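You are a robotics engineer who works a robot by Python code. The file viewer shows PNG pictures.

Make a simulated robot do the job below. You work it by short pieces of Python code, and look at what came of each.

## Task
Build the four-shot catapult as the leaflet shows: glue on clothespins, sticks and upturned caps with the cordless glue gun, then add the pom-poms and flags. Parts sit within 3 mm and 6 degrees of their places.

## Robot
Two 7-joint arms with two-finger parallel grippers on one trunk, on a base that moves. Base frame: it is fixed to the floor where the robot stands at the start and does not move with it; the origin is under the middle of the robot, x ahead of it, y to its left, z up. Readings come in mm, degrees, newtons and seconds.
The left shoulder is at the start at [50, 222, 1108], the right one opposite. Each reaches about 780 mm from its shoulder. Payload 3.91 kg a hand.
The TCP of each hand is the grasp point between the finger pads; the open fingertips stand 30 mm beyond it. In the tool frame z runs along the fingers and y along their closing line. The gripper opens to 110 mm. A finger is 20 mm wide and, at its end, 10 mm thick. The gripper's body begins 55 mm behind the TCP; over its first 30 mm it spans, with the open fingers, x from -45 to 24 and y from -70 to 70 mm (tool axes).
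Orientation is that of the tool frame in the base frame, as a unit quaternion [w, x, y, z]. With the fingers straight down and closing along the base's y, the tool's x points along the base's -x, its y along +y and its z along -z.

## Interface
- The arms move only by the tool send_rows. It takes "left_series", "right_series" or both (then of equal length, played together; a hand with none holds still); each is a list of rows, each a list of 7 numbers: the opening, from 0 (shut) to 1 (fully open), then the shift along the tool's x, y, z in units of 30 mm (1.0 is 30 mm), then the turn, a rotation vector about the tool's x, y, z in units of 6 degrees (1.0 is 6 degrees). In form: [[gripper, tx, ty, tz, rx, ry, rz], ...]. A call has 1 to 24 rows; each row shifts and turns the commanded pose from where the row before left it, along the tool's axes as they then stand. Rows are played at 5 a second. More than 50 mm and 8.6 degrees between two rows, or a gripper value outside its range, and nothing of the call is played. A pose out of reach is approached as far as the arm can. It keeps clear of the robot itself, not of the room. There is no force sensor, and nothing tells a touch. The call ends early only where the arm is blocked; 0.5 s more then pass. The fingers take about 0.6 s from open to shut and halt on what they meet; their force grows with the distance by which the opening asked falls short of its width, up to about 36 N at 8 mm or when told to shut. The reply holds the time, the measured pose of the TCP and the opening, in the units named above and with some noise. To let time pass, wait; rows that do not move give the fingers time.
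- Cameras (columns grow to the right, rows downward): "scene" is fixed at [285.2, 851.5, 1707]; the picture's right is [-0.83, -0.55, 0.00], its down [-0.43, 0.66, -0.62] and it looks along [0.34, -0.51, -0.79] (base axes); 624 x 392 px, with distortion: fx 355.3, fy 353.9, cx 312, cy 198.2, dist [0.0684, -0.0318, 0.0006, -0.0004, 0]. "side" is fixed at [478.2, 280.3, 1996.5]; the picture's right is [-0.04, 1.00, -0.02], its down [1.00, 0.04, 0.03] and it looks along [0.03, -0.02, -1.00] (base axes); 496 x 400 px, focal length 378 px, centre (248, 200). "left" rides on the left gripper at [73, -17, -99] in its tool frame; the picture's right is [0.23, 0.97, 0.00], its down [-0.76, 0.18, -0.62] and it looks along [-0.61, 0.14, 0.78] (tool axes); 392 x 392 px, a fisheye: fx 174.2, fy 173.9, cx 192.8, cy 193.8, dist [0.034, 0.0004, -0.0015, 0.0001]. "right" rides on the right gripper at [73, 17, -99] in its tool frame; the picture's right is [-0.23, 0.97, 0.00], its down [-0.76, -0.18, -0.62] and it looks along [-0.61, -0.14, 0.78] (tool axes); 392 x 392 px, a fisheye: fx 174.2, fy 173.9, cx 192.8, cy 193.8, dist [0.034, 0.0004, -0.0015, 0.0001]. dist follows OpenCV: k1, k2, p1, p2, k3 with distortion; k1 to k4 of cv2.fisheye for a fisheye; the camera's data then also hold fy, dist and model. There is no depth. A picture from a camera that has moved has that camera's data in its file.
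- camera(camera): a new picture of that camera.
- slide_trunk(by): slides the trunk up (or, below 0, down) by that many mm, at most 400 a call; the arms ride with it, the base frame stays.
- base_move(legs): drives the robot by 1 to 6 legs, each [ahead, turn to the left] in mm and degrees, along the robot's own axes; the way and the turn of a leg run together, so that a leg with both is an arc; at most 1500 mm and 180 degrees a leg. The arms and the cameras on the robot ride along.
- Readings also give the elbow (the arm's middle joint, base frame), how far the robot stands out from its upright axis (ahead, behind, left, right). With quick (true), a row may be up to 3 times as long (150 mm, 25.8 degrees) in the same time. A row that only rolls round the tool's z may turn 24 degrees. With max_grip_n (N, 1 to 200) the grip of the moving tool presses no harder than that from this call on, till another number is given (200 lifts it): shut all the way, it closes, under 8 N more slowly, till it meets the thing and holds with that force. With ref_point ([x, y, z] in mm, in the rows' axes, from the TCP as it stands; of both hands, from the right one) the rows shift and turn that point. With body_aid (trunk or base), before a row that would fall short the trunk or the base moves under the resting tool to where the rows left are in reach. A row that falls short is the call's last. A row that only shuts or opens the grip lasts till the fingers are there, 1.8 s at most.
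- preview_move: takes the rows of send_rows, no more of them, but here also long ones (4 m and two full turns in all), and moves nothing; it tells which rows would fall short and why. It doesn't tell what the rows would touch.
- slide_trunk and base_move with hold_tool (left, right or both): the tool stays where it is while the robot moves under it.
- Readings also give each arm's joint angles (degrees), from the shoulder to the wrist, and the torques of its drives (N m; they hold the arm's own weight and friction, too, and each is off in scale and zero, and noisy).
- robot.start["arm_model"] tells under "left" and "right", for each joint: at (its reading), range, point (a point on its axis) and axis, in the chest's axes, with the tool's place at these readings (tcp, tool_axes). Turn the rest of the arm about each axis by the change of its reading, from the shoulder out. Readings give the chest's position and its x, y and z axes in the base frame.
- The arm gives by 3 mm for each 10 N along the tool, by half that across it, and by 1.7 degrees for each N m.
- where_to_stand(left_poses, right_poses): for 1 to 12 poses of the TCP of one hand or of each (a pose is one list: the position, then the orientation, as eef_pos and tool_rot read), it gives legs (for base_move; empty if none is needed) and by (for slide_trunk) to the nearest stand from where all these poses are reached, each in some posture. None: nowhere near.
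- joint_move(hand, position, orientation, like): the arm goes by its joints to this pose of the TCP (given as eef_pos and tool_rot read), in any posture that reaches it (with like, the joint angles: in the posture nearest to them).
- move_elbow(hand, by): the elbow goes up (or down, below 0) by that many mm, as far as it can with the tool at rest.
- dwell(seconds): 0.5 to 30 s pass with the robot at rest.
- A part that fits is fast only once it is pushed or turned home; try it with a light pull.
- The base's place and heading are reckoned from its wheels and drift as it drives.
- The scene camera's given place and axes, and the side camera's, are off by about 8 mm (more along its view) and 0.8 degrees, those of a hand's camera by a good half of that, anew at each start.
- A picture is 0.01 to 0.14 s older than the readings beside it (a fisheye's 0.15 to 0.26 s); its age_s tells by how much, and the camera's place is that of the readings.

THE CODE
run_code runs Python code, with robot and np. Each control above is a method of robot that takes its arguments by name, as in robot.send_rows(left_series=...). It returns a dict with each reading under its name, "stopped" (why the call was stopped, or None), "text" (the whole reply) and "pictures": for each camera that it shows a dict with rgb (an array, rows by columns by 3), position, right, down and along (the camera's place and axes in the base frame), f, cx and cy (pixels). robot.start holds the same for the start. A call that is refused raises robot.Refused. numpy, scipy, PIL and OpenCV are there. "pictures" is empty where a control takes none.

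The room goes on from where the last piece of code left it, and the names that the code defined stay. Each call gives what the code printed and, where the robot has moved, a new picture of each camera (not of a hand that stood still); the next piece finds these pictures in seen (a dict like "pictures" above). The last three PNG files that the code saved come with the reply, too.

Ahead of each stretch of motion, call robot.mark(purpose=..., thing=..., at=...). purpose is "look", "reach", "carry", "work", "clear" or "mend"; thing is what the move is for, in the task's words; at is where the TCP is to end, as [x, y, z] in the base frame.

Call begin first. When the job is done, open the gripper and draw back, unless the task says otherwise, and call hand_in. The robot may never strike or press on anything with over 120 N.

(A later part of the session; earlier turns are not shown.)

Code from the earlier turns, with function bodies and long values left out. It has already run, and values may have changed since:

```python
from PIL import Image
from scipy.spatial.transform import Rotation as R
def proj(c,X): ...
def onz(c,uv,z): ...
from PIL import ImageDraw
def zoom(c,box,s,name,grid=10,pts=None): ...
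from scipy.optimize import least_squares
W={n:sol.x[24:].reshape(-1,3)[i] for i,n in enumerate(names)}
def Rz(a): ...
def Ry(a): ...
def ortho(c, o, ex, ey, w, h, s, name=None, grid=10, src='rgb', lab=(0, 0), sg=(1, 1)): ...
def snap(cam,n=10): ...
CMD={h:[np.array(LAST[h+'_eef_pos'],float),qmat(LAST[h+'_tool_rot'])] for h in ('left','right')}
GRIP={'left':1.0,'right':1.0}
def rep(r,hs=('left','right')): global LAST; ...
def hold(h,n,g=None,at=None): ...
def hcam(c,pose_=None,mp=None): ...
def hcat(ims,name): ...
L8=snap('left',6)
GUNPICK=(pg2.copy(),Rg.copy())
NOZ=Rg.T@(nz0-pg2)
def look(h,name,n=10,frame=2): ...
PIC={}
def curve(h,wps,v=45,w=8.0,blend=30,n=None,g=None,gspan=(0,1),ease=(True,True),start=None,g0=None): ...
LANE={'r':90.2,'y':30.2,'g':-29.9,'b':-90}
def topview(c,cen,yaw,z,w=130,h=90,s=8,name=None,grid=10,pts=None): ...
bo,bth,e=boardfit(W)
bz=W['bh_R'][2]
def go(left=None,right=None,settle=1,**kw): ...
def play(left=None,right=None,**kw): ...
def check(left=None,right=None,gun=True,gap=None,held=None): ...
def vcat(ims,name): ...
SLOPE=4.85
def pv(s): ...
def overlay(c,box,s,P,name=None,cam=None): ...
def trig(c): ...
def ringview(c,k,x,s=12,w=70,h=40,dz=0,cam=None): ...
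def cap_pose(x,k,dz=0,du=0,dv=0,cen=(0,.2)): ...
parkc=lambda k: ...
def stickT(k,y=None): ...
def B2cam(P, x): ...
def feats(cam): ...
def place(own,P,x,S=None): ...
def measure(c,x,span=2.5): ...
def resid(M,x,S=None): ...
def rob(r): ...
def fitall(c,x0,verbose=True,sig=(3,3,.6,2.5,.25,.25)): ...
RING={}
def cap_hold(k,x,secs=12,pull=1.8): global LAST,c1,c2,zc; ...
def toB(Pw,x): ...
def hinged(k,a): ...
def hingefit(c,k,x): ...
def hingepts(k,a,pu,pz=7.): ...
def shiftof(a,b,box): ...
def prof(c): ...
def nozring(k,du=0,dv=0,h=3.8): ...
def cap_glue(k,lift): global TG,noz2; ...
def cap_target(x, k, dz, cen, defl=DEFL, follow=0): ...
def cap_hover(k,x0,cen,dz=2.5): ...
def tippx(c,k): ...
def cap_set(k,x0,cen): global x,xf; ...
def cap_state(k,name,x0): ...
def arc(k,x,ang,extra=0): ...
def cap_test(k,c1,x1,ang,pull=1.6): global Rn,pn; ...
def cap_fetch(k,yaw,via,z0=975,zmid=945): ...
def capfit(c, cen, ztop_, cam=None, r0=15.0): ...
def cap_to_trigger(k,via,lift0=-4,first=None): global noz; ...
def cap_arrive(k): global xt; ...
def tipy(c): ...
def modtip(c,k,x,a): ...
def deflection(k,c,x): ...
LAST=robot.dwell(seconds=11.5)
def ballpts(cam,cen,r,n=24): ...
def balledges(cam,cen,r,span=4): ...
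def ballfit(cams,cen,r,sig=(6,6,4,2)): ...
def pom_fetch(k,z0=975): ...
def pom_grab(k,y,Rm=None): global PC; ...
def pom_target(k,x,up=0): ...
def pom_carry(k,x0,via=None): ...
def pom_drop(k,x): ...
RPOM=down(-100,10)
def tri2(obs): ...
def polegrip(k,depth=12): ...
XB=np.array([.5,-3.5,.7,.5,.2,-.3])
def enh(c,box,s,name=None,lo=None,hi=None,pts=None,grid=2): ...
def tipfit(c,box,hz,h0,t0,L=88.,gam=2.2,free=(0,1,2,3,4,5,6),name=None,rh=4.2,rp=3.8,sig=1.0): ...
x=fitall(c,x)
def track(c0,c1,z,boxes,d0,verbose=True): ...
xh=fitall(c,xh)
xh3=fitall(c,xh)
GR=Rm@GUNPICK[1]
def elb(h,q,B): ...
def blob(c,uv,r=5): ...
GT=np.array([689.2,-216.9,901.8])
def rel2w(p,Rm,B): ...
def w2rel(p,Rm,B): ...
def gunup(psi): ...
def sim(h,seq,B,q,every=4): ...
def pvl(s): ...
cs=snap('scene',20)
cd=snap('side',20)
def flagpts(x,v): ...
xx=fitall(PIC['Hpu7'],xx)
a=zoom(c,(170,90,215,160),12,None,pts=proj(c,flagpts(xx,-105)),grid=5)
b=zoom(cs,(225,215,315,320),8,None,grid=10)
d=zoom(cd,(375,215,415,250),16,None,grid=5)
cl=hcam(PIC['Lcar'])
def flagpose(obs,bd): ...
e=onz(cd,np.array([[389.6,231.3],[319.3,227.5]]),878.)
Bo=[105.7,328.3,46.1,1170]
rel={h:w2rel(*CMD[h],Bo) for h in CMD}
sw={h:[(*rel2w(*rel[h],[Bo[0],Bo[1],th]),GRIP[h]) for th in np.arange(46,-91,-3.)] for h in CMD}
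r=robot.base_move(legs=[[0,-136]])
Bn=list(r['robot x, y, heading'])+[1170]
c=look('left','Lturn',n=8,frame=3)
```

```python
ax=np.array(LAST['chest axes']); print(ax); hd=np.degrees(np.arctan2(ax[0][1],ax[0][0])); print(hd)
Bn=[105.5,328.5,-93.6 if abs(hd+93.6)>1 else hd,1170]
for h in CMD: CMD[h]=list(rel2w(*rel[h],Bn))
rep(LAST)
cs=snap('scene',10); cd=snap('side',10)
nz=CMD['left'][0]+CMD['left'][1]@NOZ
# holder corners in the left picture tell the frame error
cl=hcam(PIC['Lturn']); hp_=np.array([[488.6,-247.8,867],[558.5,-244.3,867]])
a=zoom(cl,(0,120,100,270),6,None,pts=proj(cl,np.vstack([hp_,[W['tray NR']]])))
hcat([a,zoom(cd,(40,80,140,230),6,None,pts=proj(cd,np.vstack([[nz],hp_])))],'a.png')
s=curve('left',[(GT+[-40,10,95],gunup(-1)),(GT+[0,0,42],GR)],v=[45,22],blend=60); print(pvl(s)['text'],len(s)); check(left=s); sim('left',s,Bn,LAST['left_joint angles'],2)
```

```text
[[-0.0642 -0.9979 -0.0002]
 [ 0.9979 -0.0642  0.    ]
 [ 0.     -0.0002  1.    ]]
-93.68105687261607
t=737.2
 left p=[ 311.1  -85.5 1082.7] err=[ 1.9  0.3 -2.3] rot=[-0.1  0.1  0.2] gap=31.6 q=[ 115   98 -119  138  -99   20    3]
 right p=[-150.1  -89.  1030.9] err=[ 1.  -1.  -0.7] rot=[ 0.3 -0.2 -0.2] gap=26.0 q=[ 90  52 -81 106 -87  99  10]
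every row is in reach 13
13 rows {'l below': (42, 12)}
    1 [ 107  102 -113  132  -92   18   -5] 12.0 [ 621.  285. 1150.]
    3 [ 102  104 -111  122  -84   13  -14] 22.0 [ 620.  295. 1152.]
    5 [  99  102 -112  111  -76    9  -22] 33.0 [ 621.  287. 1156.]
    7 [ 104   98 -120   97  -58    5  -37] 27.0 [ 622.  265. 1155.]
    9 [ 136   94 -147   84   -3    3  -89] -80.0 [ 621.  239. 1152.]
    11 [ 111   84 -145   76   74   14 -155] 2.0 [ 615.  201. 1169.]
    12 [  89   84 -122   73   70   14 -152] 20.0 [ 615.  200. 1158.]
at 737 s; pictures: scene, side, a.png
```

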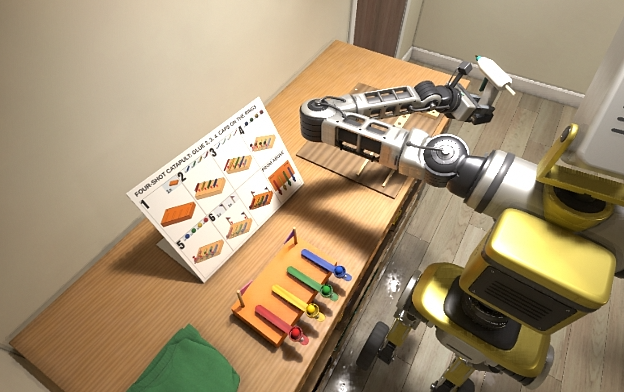

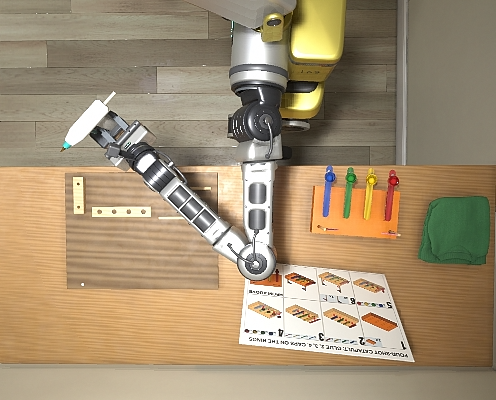

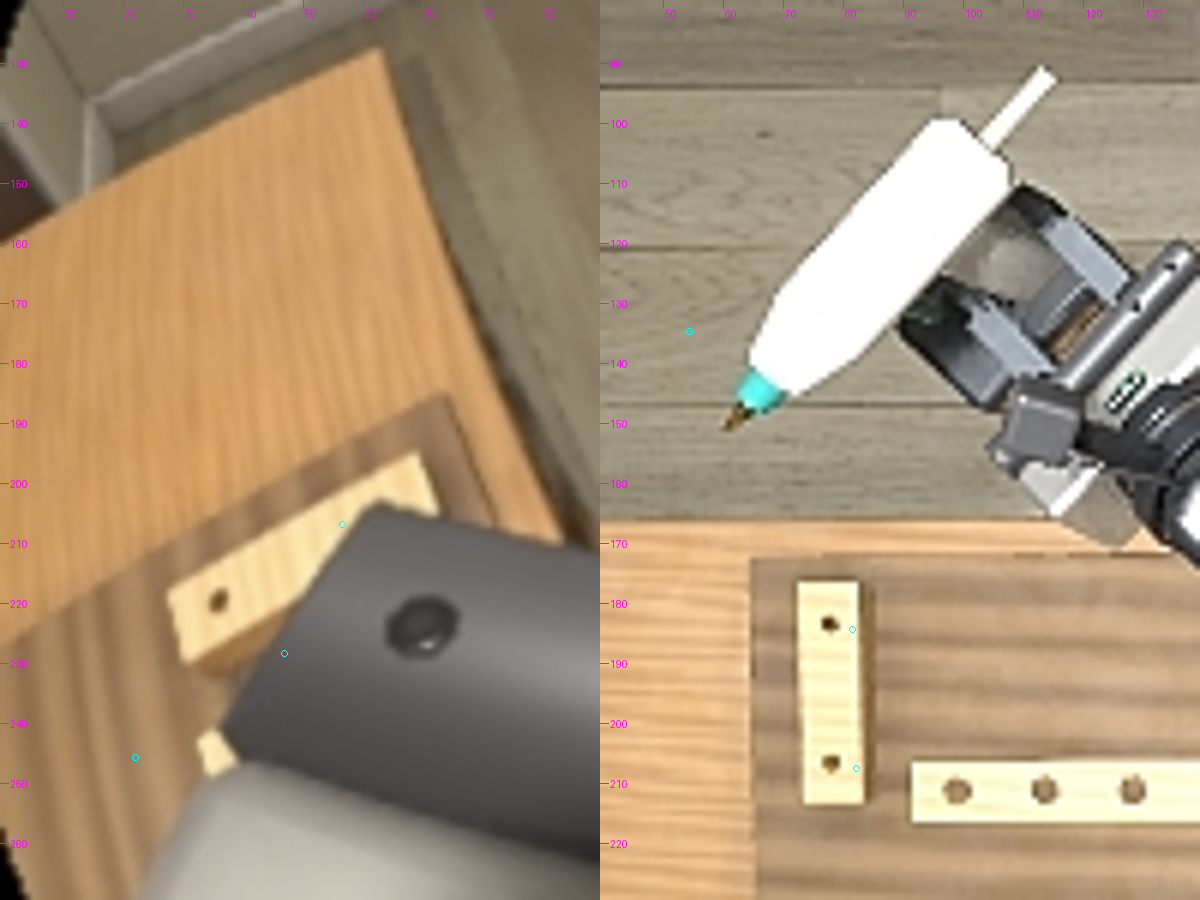

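```python
cB=np.array([105.5,328.5,0])
def tonew(P,y): return (np.atleast_2d(P)-cB)@Rz(y[2]).T+cB+[y[0],y[1],0]
# references measured in the old frame from the right-hand pictures
cp=hcam(PIC['Fpk4']); ref=onz(cp,np.array([[175,128.3],[181,149.7],[262,134.5]]),867.); print(ref)
side_off=(proj(cd,hp_)-np.array([[77.6,183.4],[77.8,206.5]])).mean(0); print(side_off)
def f(y):
    a=proj(cl,tonew(np.array([hp_[1],ref[1],ref[2]]),y))-np.array([[35.8,219.4],[69,195],[27.3,218.2]])
    n_old=(nz-cB-[y[0],y[1],0])@Rz(y[2])+cB
    b=proj(cd,n_old[None])[0]-side_off*1.0-np.array([60.3,151])
    return np.r_[a.ravel(),b*.5,y[:2]/8]
r=least_squares(f,[0,0,-4.]); yF=r.x; print(yF,r.fun.round(1))
GT3=tonew(GT,yF)[0]; GR3=Rz(yF[2])@GR; print(GT3,3.1+yF[2],tonew([800,-228,848],yF))
s=curve('left',[(GT3+[-40,10,95],gunup(-5)),(GT3+[0,0,42],GR3)],v=[45,22],blend=60); print(pvl(s)['text'],len(s)); sim('left',s,Bn,LAST['left_joint angles'],2)
print(pvl(s+curve('left',[(GT3-[0,0,3],GR3),(GT3-GR3[:,2]*100,GR3)],start=s[-1]))['text'])
```

```text
[[ 467.40403909 -234.44331826  867.        ]
 [ 469.14806021 -265.14158215  867.        ]
 [ 580.97971646 -258.40827688  867.        ]]
[4.257546  1.0503163]
[ 2.31940167  2.27830692 -5.14752216] [ 0.1  0.3 -0.1 -0.2 -0.4 -0.1  0.1  1.   0.3  0.3]
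[ 640.2318285  -264.79188857  901.8       ] -2.0475221589481225 [[ 749.5890748  -285.78814259  848.        ]]
every row is in reach 12
    1 [ 107   99 -114  130  -94   16   -2] 14.0 [ 622.  271. 1154.]
    3 [ 100   97 -112  118  -91   11   -6] 26.0 [ 622.  264. 1159.]
    5 [  95   93 -110  105  -88    5   -7] 37.0 [ 621.  240. 1164.]
    7 [ 74  86 -93  88 -67   2 -24] 54.0 [ 616.  205. 1158.]
    9 [ 36  79 -52  77 -47   5 -50] 45.0 [ 609.  193. 1119.]
    11 [ 28  73 -40  70 -44   8 -59] 38.0 [ 601.  187. 1089.]
every row is in reach
at 737 s; pictures: scene, side
```

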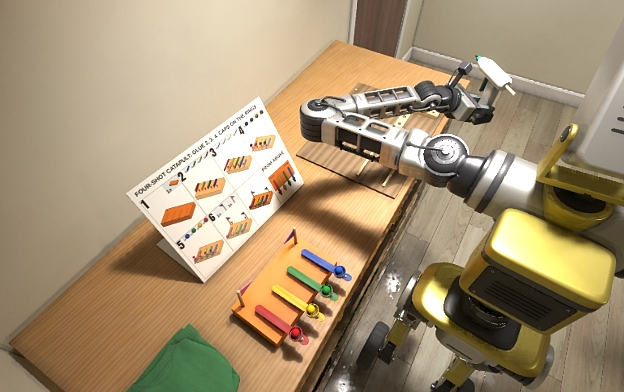

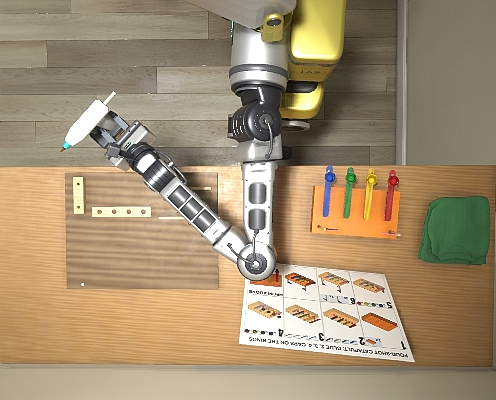

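```python
robot.mark(purpose='carry',thing='glue gun',at=[640,-265,902])
go(left=s,settle=2); print(LAST['left_elbow'],np.round(LAST['left_joint torques'],1))
c=look('left','Lhov',n=10,frame=3); cl2=hcam(c)
pts=proj(cl2,tonew(np.array([[800,-228,848.5],*hp_]),yF)); print(pts)
hcat([zoom(L8,(0,60,392,300),2,None,grid=20),zoom(c,(0,60,392,300),2,None,grid=20,pts=pts)],'a.png')
```

```text
t=741.4
 left p=[ 640.5 -262.7  942.5] err=[ 0.3  2.1 -1.3] rot=[ 0.  -0.1  0.1] gap=31.6 q=[  92   76 -127   71 -107  -14   27]
  tq [15.4  0.4  6.6  0.5]
[604.1, 157.1, 1160.8] [ 9.7 -0.7  6.2 -1.8  0.2 -1.3  0. ]
[[ 90.51789286 200.36456867]
 [311.01113953 228.80498868]
 [276.305557   223.91384499]]
at 741 s; pictures: scene, left, side, a.png
```

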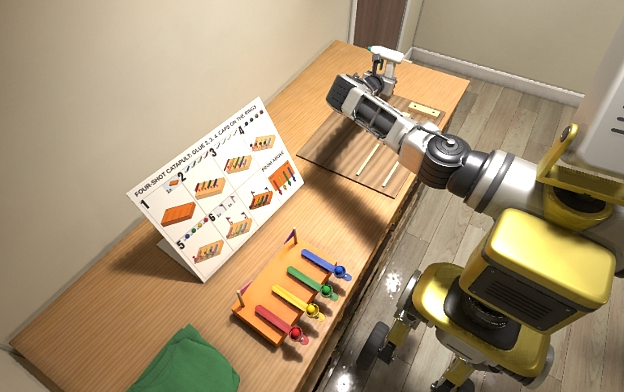

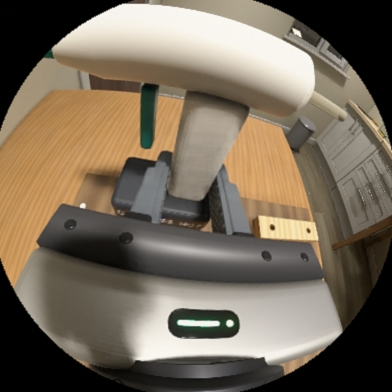

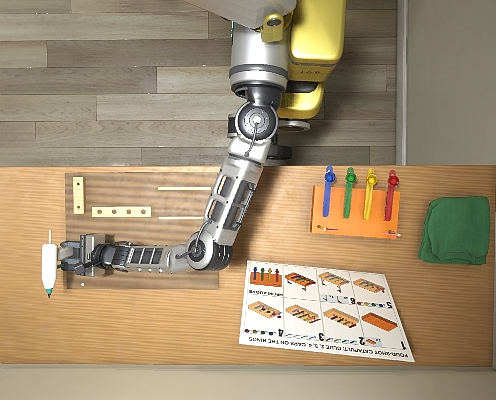

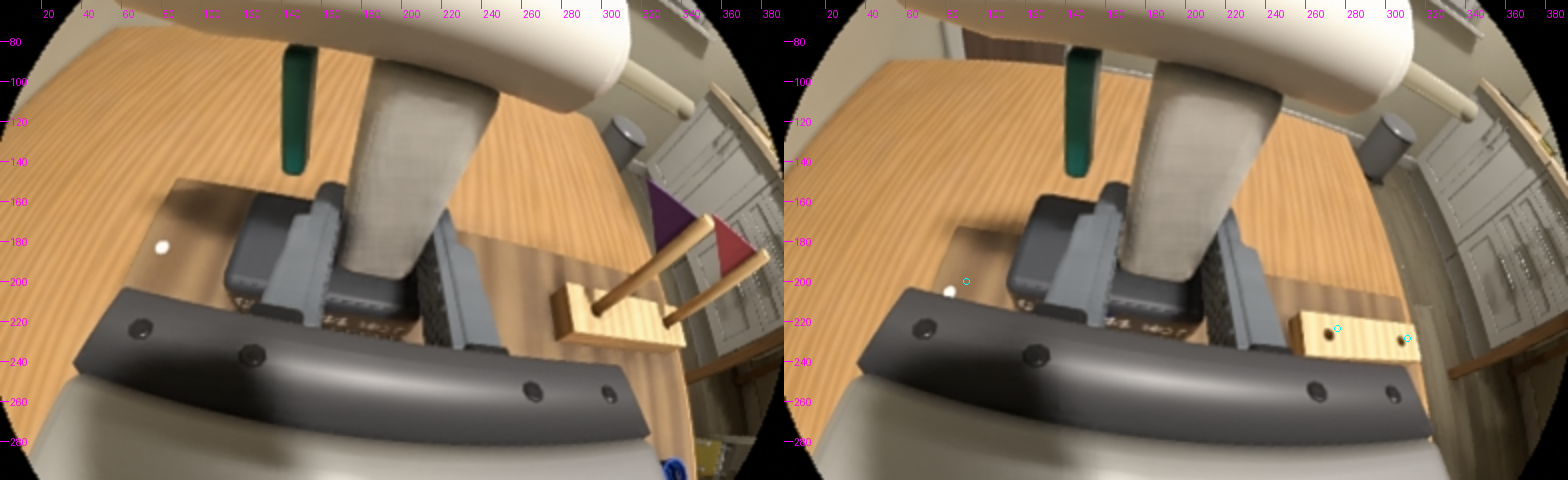

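```python
c8=hcam(dict(L8,cam='left'))
u8=np.array([[80.5,183.2],[88.5,148],[283,200.5],[286.5,226],[341.5,233]]); un=np.array([[82.3,205.9],[86,172.5],[257.5,214.5],[260,236.5],[317,240]])
for zt in (845.,847.):
    P8=np.array([onz(c8,u8[i:i+1],z)[0] for i,z in enumerate([zt+1,zt,zt+20,zt+20,zt+20])])
    def f(y): return (proj(cl2,(P8-GUNPICK[0])@Rz(y[3]).T+y[:3])-un).ravel()
    r=least_squares(f,[640,-265,902,-3.]); print(zt,r.x.round(1),r.fun.round(1))
yG=r.x
```

```text
845.0 [ 649.2 -260.4  902.4   -1.5] [-0.2  0.   0.2 -0.1  0.4 -0.4 -0.2  0.7 -0.3 -0.4]
847.0 [ 649.1 -260.4  903.    -1.5] [-0.2  0.   0.2 -0.1  0.4 -0.4 -0.2  0.7 -0.3 -0.4]
at 741 s; pictures: none, as the robot has not moved
```

```python
GT4=np.array([649.2,-260.4,901.8]); GR4=Rz(-1.5)@GUNPICK[1]
s=curve('left',[(GT4+[0,0,8],GR4),(GT4,GR4)],v=[14,3],blend=2)
print(np.array([p for p,_,_ in s]).round(1))
go(left=s,settle=2); print(np.round(LAST['left_joint torques'],1))
c=look('left','Lset',n=10,frame=3)
hcat([zoom(L8,(0,60,392,300),2,None,grid=20),zoom(c,(0,60,392,300),2,None,grid=20)],'a.png')
```

```text
[[ 641.8 -264.   938. ]
 [ 644.8 -262.5  926.3]
 [ 647.9 -261.   914.7]
 [ 649.2 -260.4  908.3]
 [ 649.2 -260.4  905.7]
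 [ 649.2 -260.4  903.1]
 [ 649.2 -260.4  901.8]]
t=743.3
 left p=[ 652.5 -259.   903.4] err=[3.3 1.4 1.6] rot=[-0.3  0.   0.4] gap=31.6 q=[  79   73 -121   65  -98  -20   20]
  tq [15.1  0.2  6.5  0.6]
[ 6.4  1.5  3.1 -0.9  0.2 -0.1  0. ]
at 743 s; pictures: scene, left, side, a.png
```

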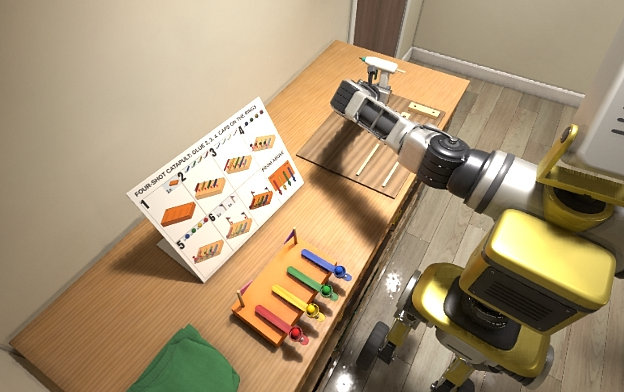

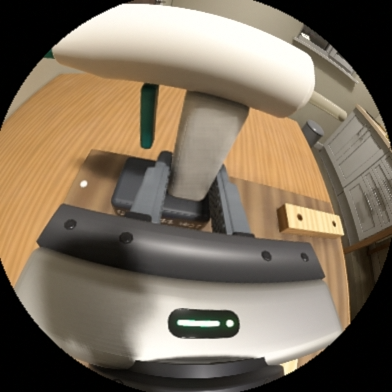

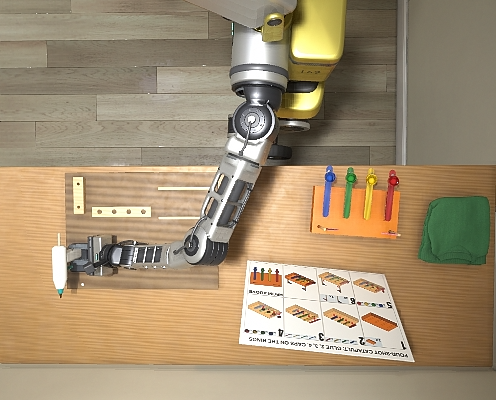

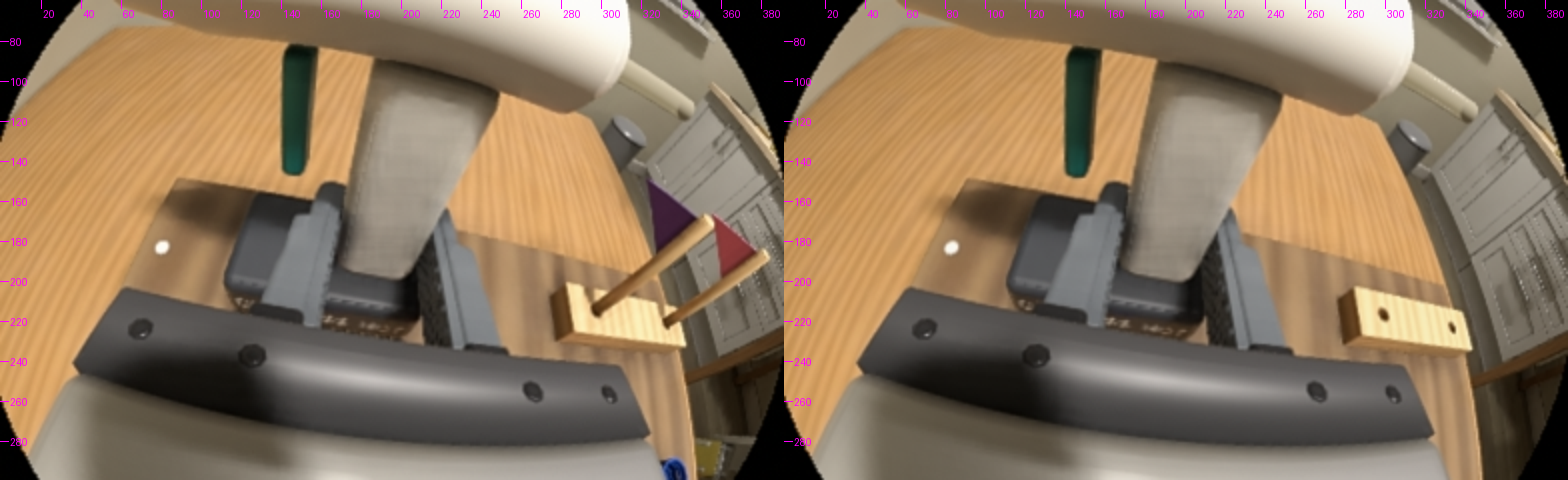

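```python
robot.mark(purpose='clear',thing='glue gun',at=[640,-130,1000])
play(left=hold('left',1,66/110))
c=look('left','Lrel',n=6,frame=3); zoom(c,(0,0,392,300),2.5,'a.png',grid=20)
p0,R0=CMD['left']
s=curve('left',[(p0-R0[:,2]*70,R0),(p0-R0[:,2]*135+[-15,0,55],R0)],v=[22,40],blend=30); print(pvl(s)['text'],len(s)); sim('left',s,Bn,LAST['left_joint angles'],2)
```

```text
t=744.3
 left p=[ 652.7 -258.6  899. ] err=[ 3.5  1.8 -2.8] rot=[-0.2  0.   0.3] gap=65.7 q=[  79   72 -121   64  -97  -20   20]
  tq [15.3 -0.2  6.6  0.4]
every row is in reach 7
    1 [  75   80 -112   74  -97  -17   14] 35.0 [ 609.  180. 1144.]
    3 [  72   89 -107   84  -93  -14    6] 40.0 [ 619.  224. 1157.]
    5 [  74  103 -100  100  -81   -6  -10] 44.0 [ 621.  292. 1180.]
    6 [ 72 106 -97 104 -76  -5 -15] 40.0 [ 619.  307. 1188.]
at 744 s; pictures: scene, left, side, a.png
```

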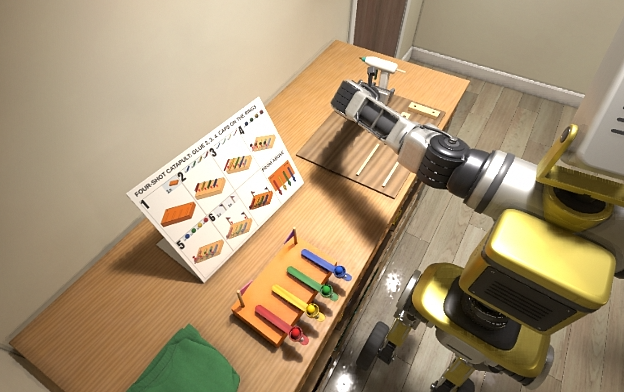

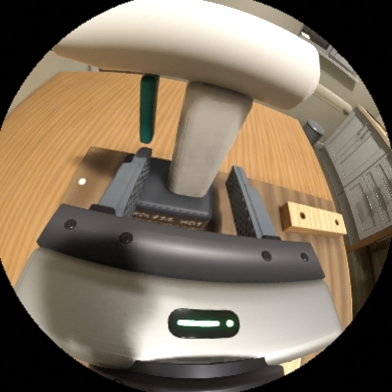

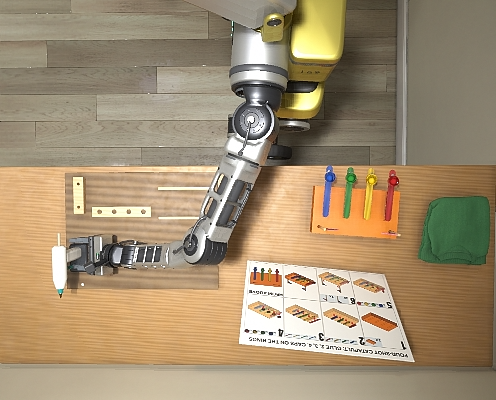

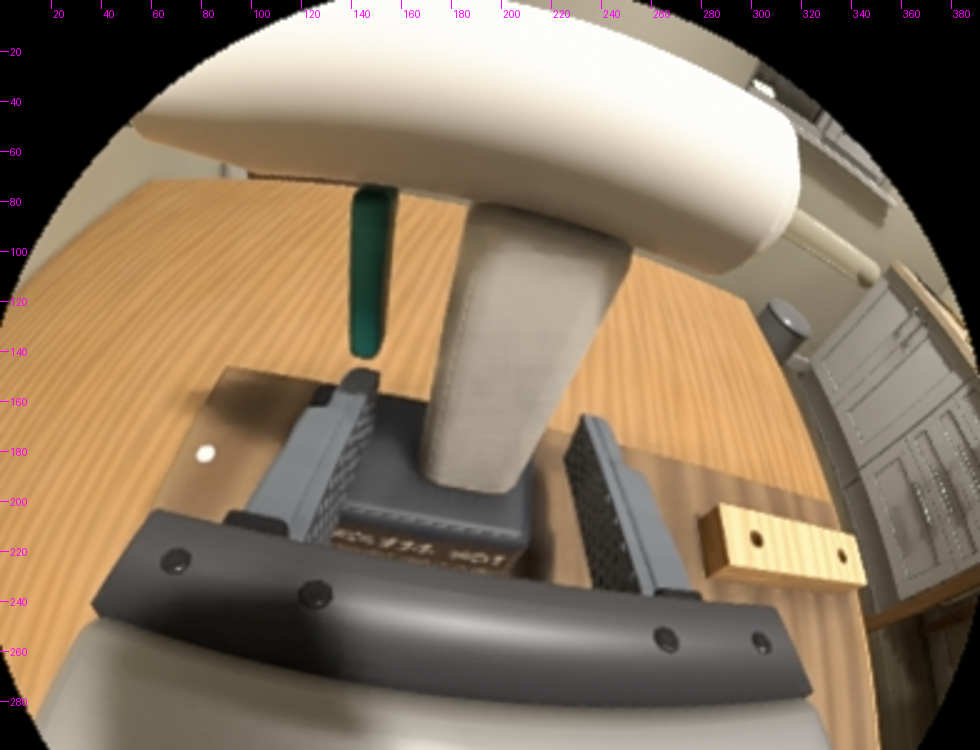

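```python
s=curve('left',[(p0-R0[:,2]*70,R0),(p0-R0[:,2]*135+[-15,0,55],R0)],v=[22,40],blend=30,g=1,gspan=(.5,1))
sR=[(CMD['right'][0],CMD['right'][1],GRIP['right']+(1-GRIP['right'])*min(1,(i+1)/5)) for i in range(len(s))]
go(left=s,right=sR,settle=2); print(LAST['left_elbow'])
robot.dwell(seconds=2)
cs=snap('scene',20); cd=snap('side',20); c=look('left','Lfin',n=6,frame=3)
zoom(cs,(130,30,480,370),3.2,'a.png',grid=0); zoom(cd,(30,150,496,380),3,'b.png',grid=0)
```

```text
t=746.8
 left p=[ 635.1 -131.9 1000.5] err=[ 1.2  1.6 -2.5] rot=[ 0.  -0.1  0.4] gap=109.6 q=[  80  107 -103  104  -65   -3  -27]
 right p=[-150.   -89.2 1031.3] err=[ 1.1 -1.2 -0.3] rot=[ 0.3 -0.2 -0.2] gap=110.1 q=[ 91  52 -81 106 -87  99  10]
  tq [15.   0.4  6.4  0.6]
[619.1, 314.4, 1177.4]
at 749 s; pictures: scene, right, left, side, a.png, b.png
```

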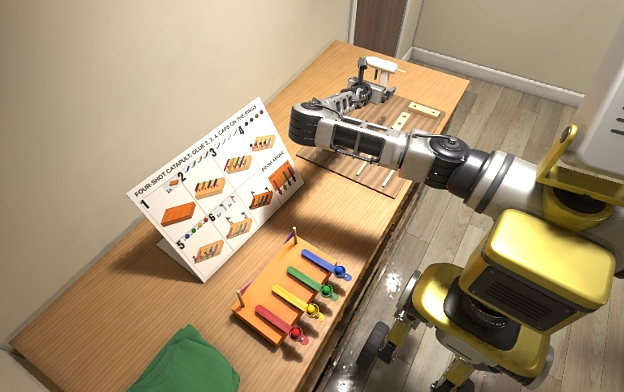

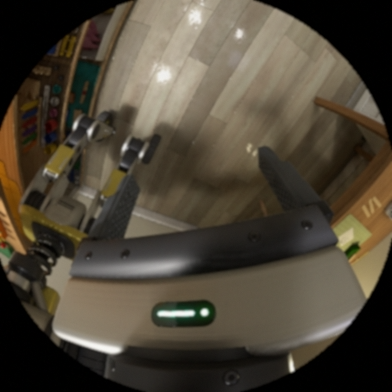

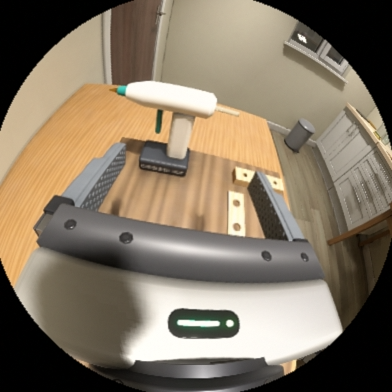

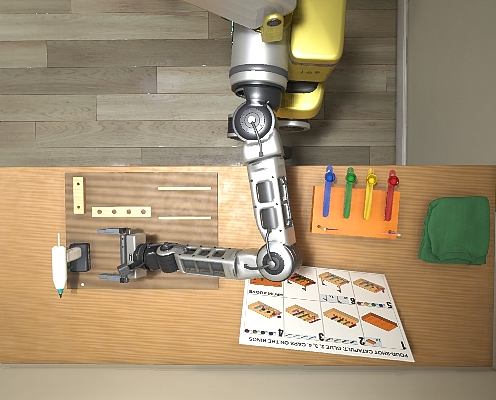

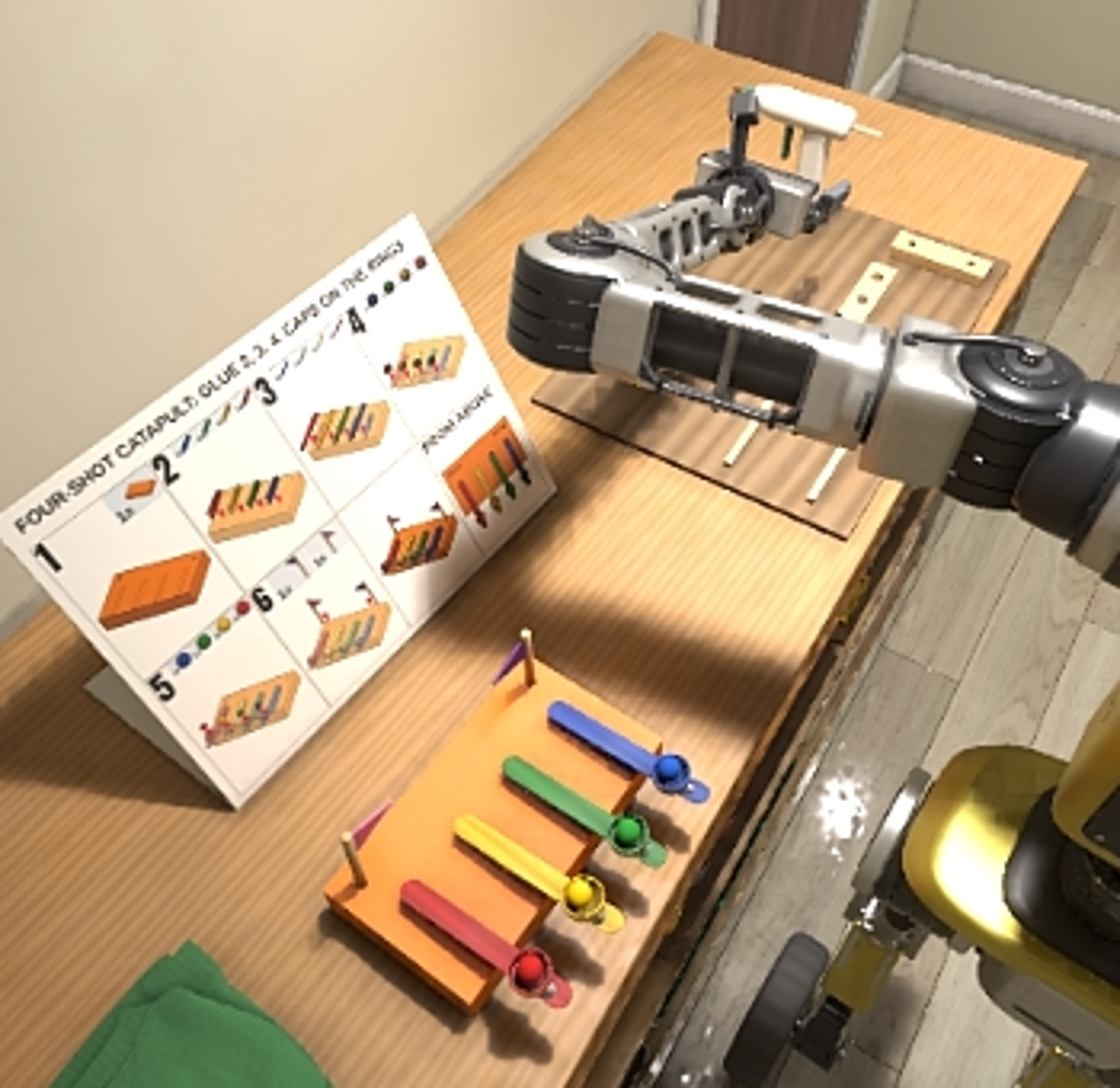

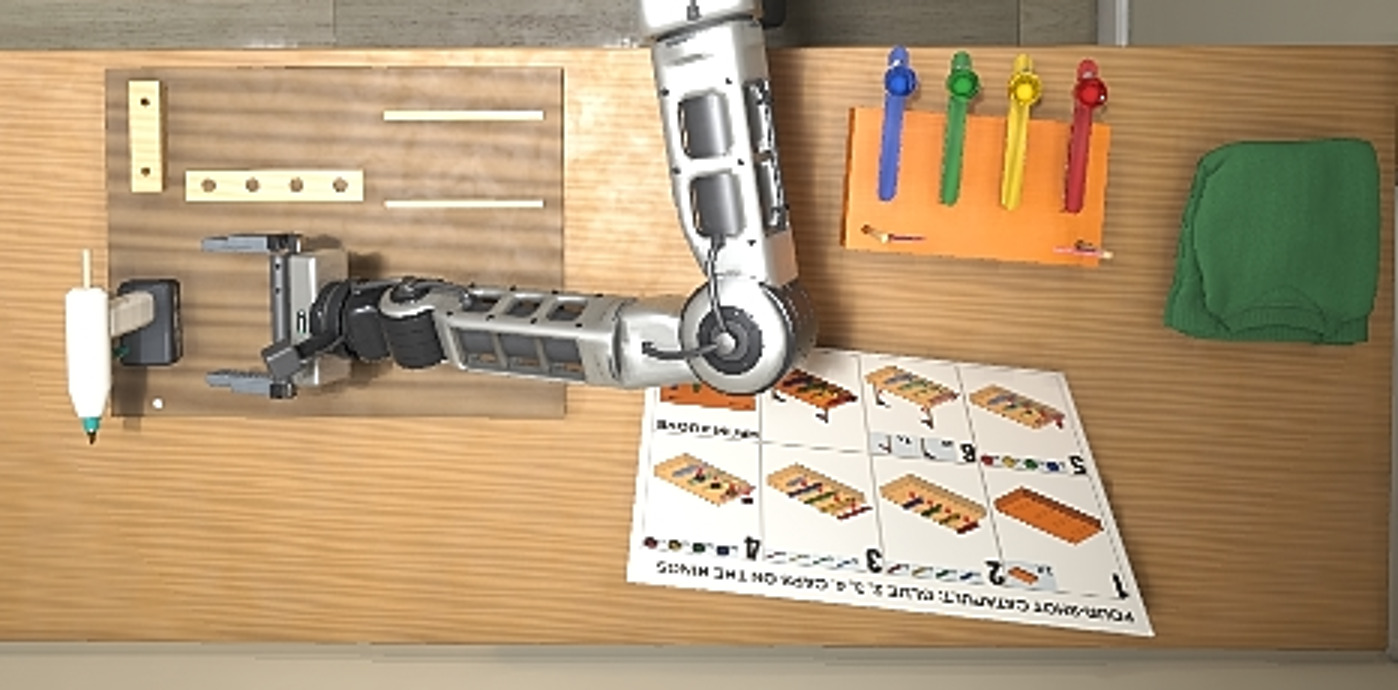

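```python
s0_=robot.start['pictures']['side']['rgb']
a=zoom(s0_,(30,150,496,380),2.6,None,grid=20); b=zoom(cd,(30,150,496,380),2.6,None,grid=20); vcat([a,b],'a.png')
hcat([zoom(PIC['s230'],(225,215,360,355),5,None,grid=0),zoom(cs,(225,215,360,355),5,None,grid=0)],'b.png')
```

```text
at 749 s; pictures: a.png, b.png
```

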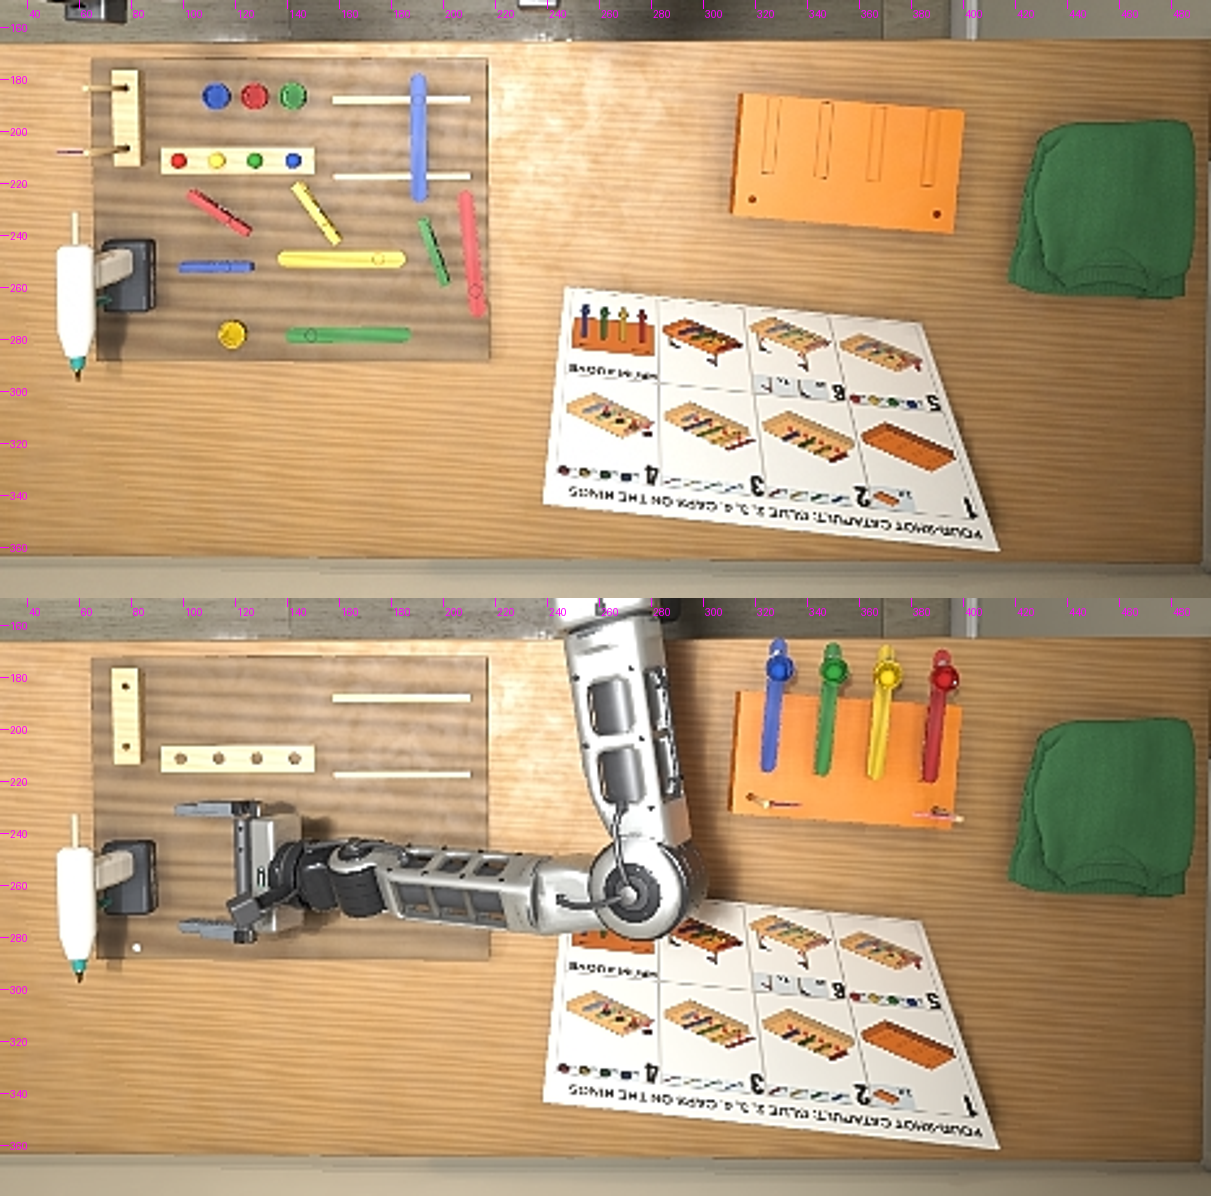

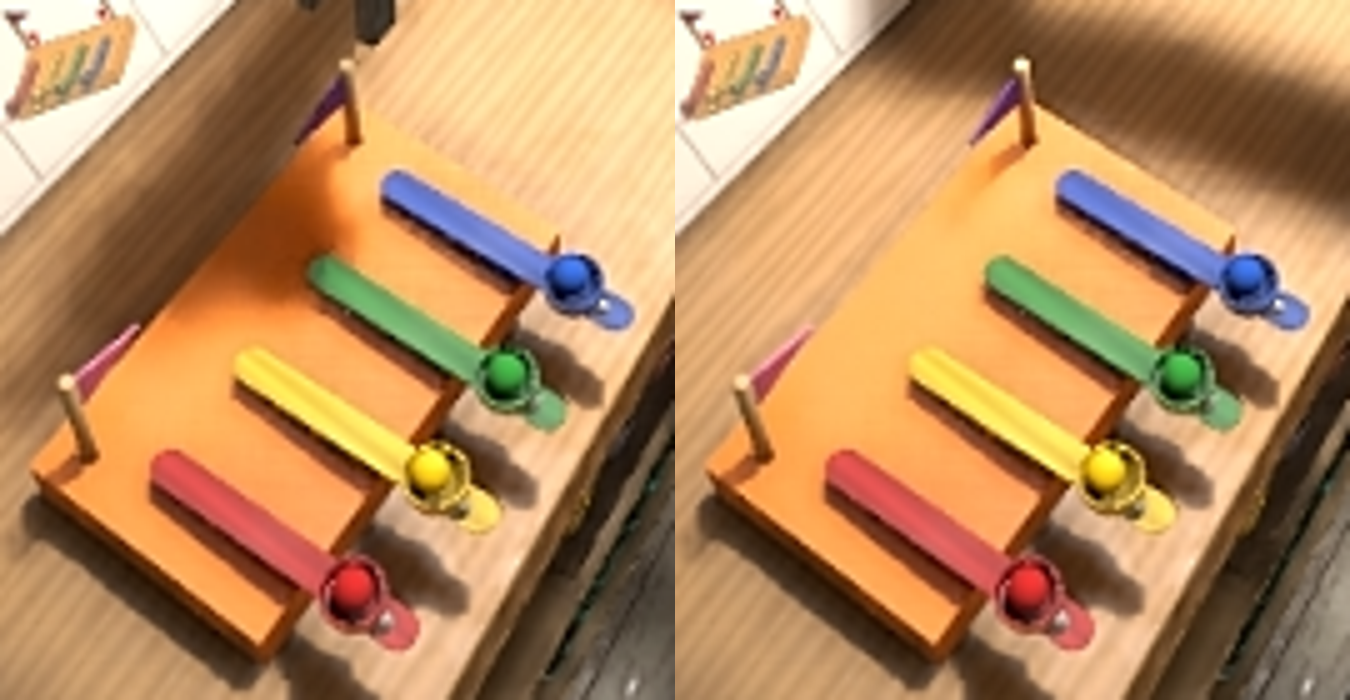

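```python
print(LANE)
ims=[]
for k,n in (('r','Hpk'),('y','Hpu7'),('g','Hpu7'),('b','Hpu7')):
    c=hcam(PIC[n]); ims.append(topview(c,B2cam(np.array([[-30.5,LANE[k],35.]]),xx if n=='Hpu7' else x)[0],-90,bz+34,w=50,h=50,s=7))
hcat(ims,'a.png')
ims=[]
for k in 'rygb':
    c=hcam(PIC['PD'+k]); ims.append(zoom(c,(160,135,230,205),5,None))
hcat(ims,'b.png')
zoom(cd,(315,162,400,195),16,'c.png',grid=5)
```

```text
{'r': 90.2, 'y': 30.2, 'g': -29.9, 'b': -90}
at 749 s; pictures: a.png, b.png, c.png
```

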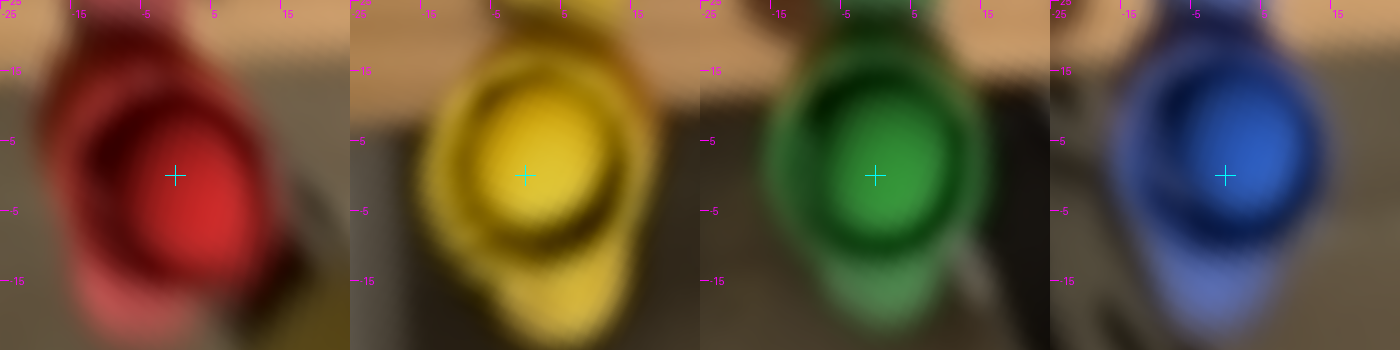

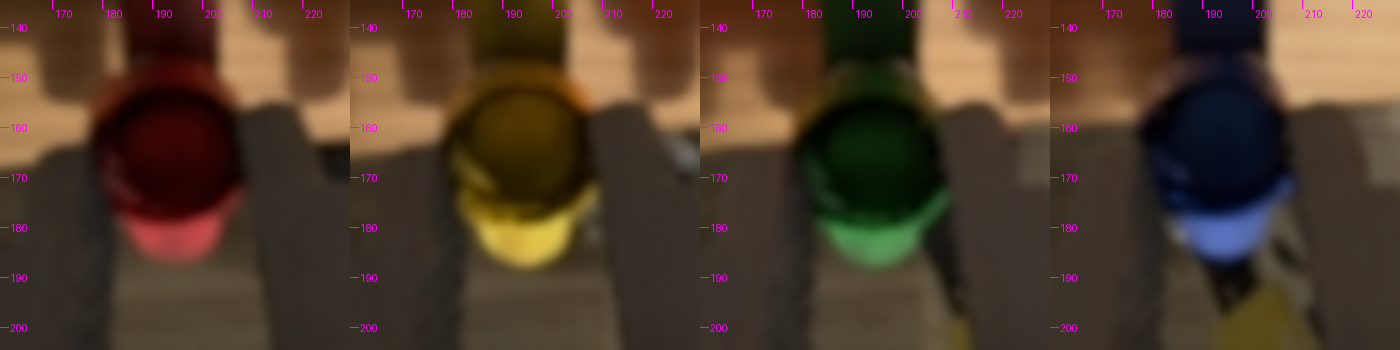

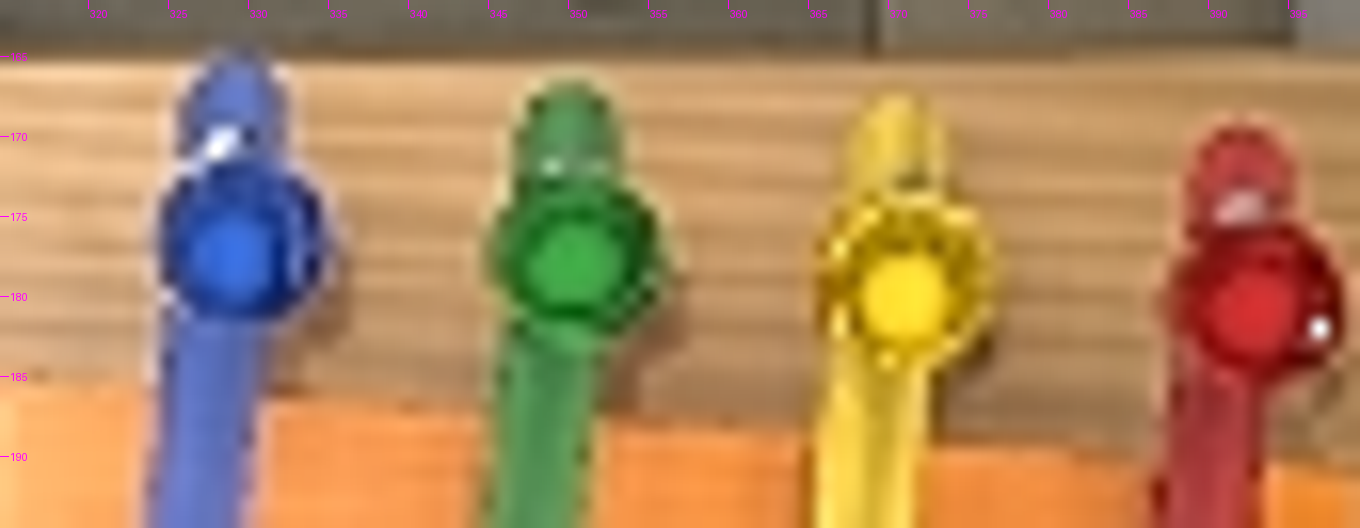

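```python
print(RING,RPOM)
FX={'Hpu7':xx,'Hpu':xh,'Hpu2':xh3}
FX['Hpu6']=fitall(PIC['Hpu6'],xh3)
for n in ('Hpk','Hpk13'): FX[n]=fitall(PIC[n],XB)
def camB(n,xf):
    c=hcam(PIC[n]); o=toB(c['position'],xf)[0]; c=dict(c)
    for k in ('right','down','along'): c[k]=toB(c['position']+c[k],xf)[0]-o
    c['position']=o; return c
CB={n:camB(n,FX[n]) for n in FX}
CB['Lcar']=camB('Lcar',fitall(PIC['Lcar'],XB))
```

```text
{'r': array([-30.4111507 ,  90.42984456,  22.98646362]), 'y': array([-30.24609967,  28.95480193,  24.2       ]), 'g': array([-29.96280749, -30.45967559,  22.9       ]), 'b': array([-30.39409385, -90.81791356,  23.2       ])} [[ 0.17101007  0.98480775 -0.03015369]
 [ 0.96984631 -0.17364818 -0.17101007]
 [-0.17364818  0.         -0.98480775]]
fit [-0.08 -3.51  0.77  0.68 -0.19 -0.21] n 257 med px 0.21
fit [ 0.55 -3.74  0.86  0.95  0.4   0.21] n 122 med px 0.27
fit [-0.75 -6.31  0.1  -0.74  0.24  0.15] n 102 med px 0.26
fit [ 2.06 -5.7   0.85  0.3   0.21  0.15] n 161 med px 0.11
at 749 s; pictures: none, as the robot has not moved
```

```python
print(SLOPE)
def ballview(c,cen,s=8,w=44):
    v=cen-c['position']; v/=np.linalg.norm(v); ex_=np.cross(v,[0,0,1.]); ex_/=np.linalg.norm(ex_); ey_=np.cross(v,ex_)
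    a=ortho(c,cen-ex_*w/2-ey_*w/2,ex_,ey_,w,w,s,None,grid=None,src='f32'); a=np.sqrt(np.maximum(a,0)); lo=a.min(); hi=np.percentile(a,99.5)
    im=Image.fromarray(np.clip((a-lo)/(hi-lo)*255,0,255).astype(np.uint8)); d=ImageDraw.Draw(im); m=w*s/2
    for t in np.arange(0,6.283,.26): X=m+10*s*np.cos(t); Y=m+10*s*np.sin(t); d.ellipse([X-1,Y-1,X+1,Y+1],fill=(255,255,255))
    return im,ex_,ey_
rows=[]
for k,ns in (('y',('Hpu7','Hpu','Hpk','Lcar')),('b',('Hpu7','Hpu','Hpu6','Lcar')),('g',('Hpu7','Hpu','Hpu6','Lcar')),('r',('Hpk','Hpk13','Lcar'))):
    ax_=Ry(SLOPE)[:,2]; cen=np.r_[-30.3,LANE[k],RING[k][2]]+ax_*12.; ims=[ballview(CB[n],cen,s=6.5)[0] for n in ns]
    o=Image.new('RGB',(ims[0].width*4,ims[0].height))
    for i,im in enumerate(ims): o.paste(im,(i*im.width,0))
    rows.append(o)
vcat(rows,'a.png')
```

```text
4.85
at 749 s; pictures: a.png
```

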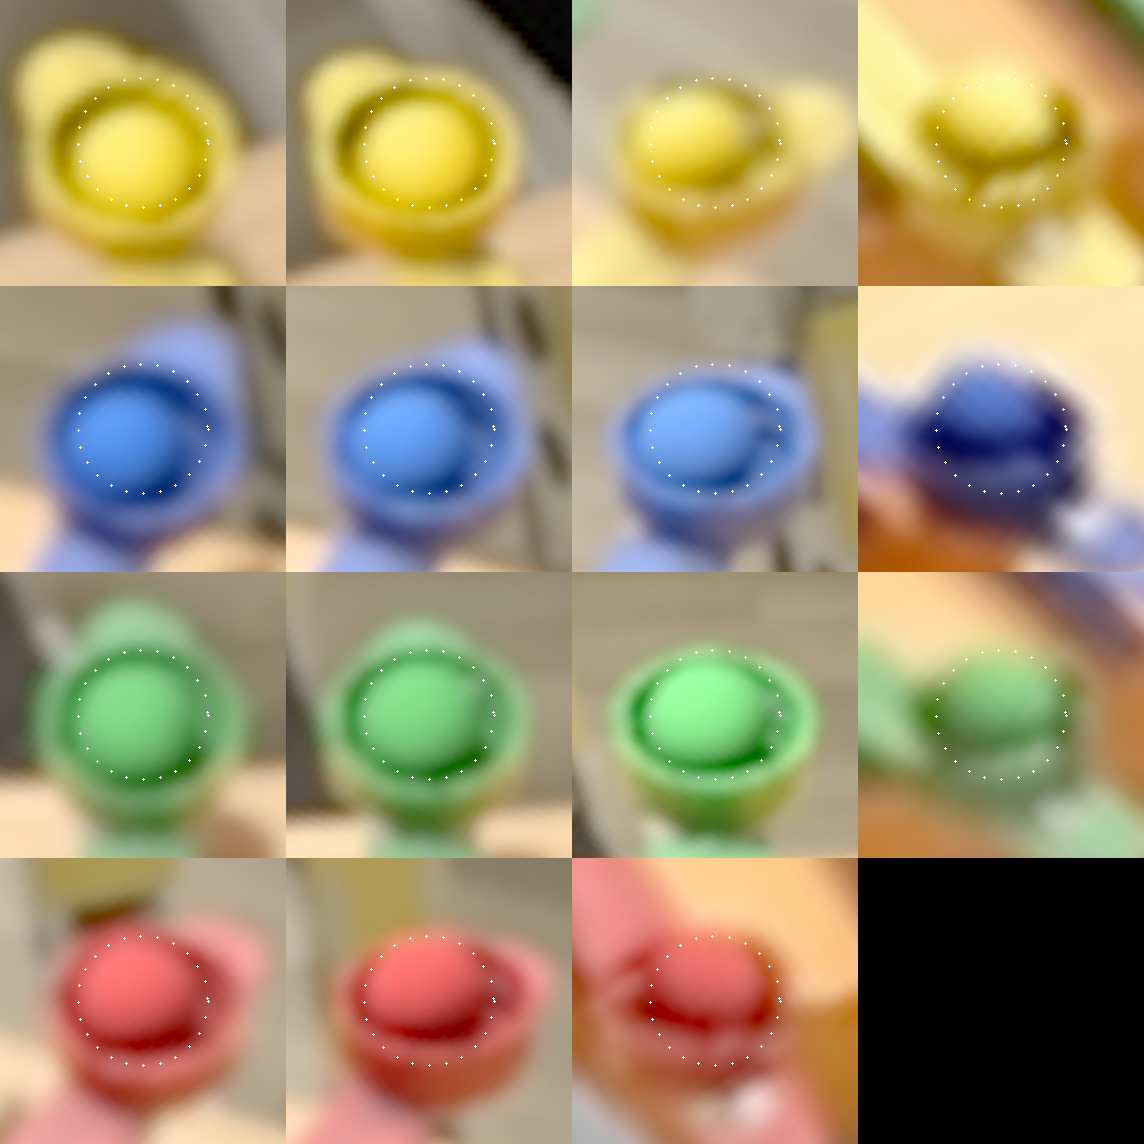

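Request:
hand_in()

```text
Handed in.
```

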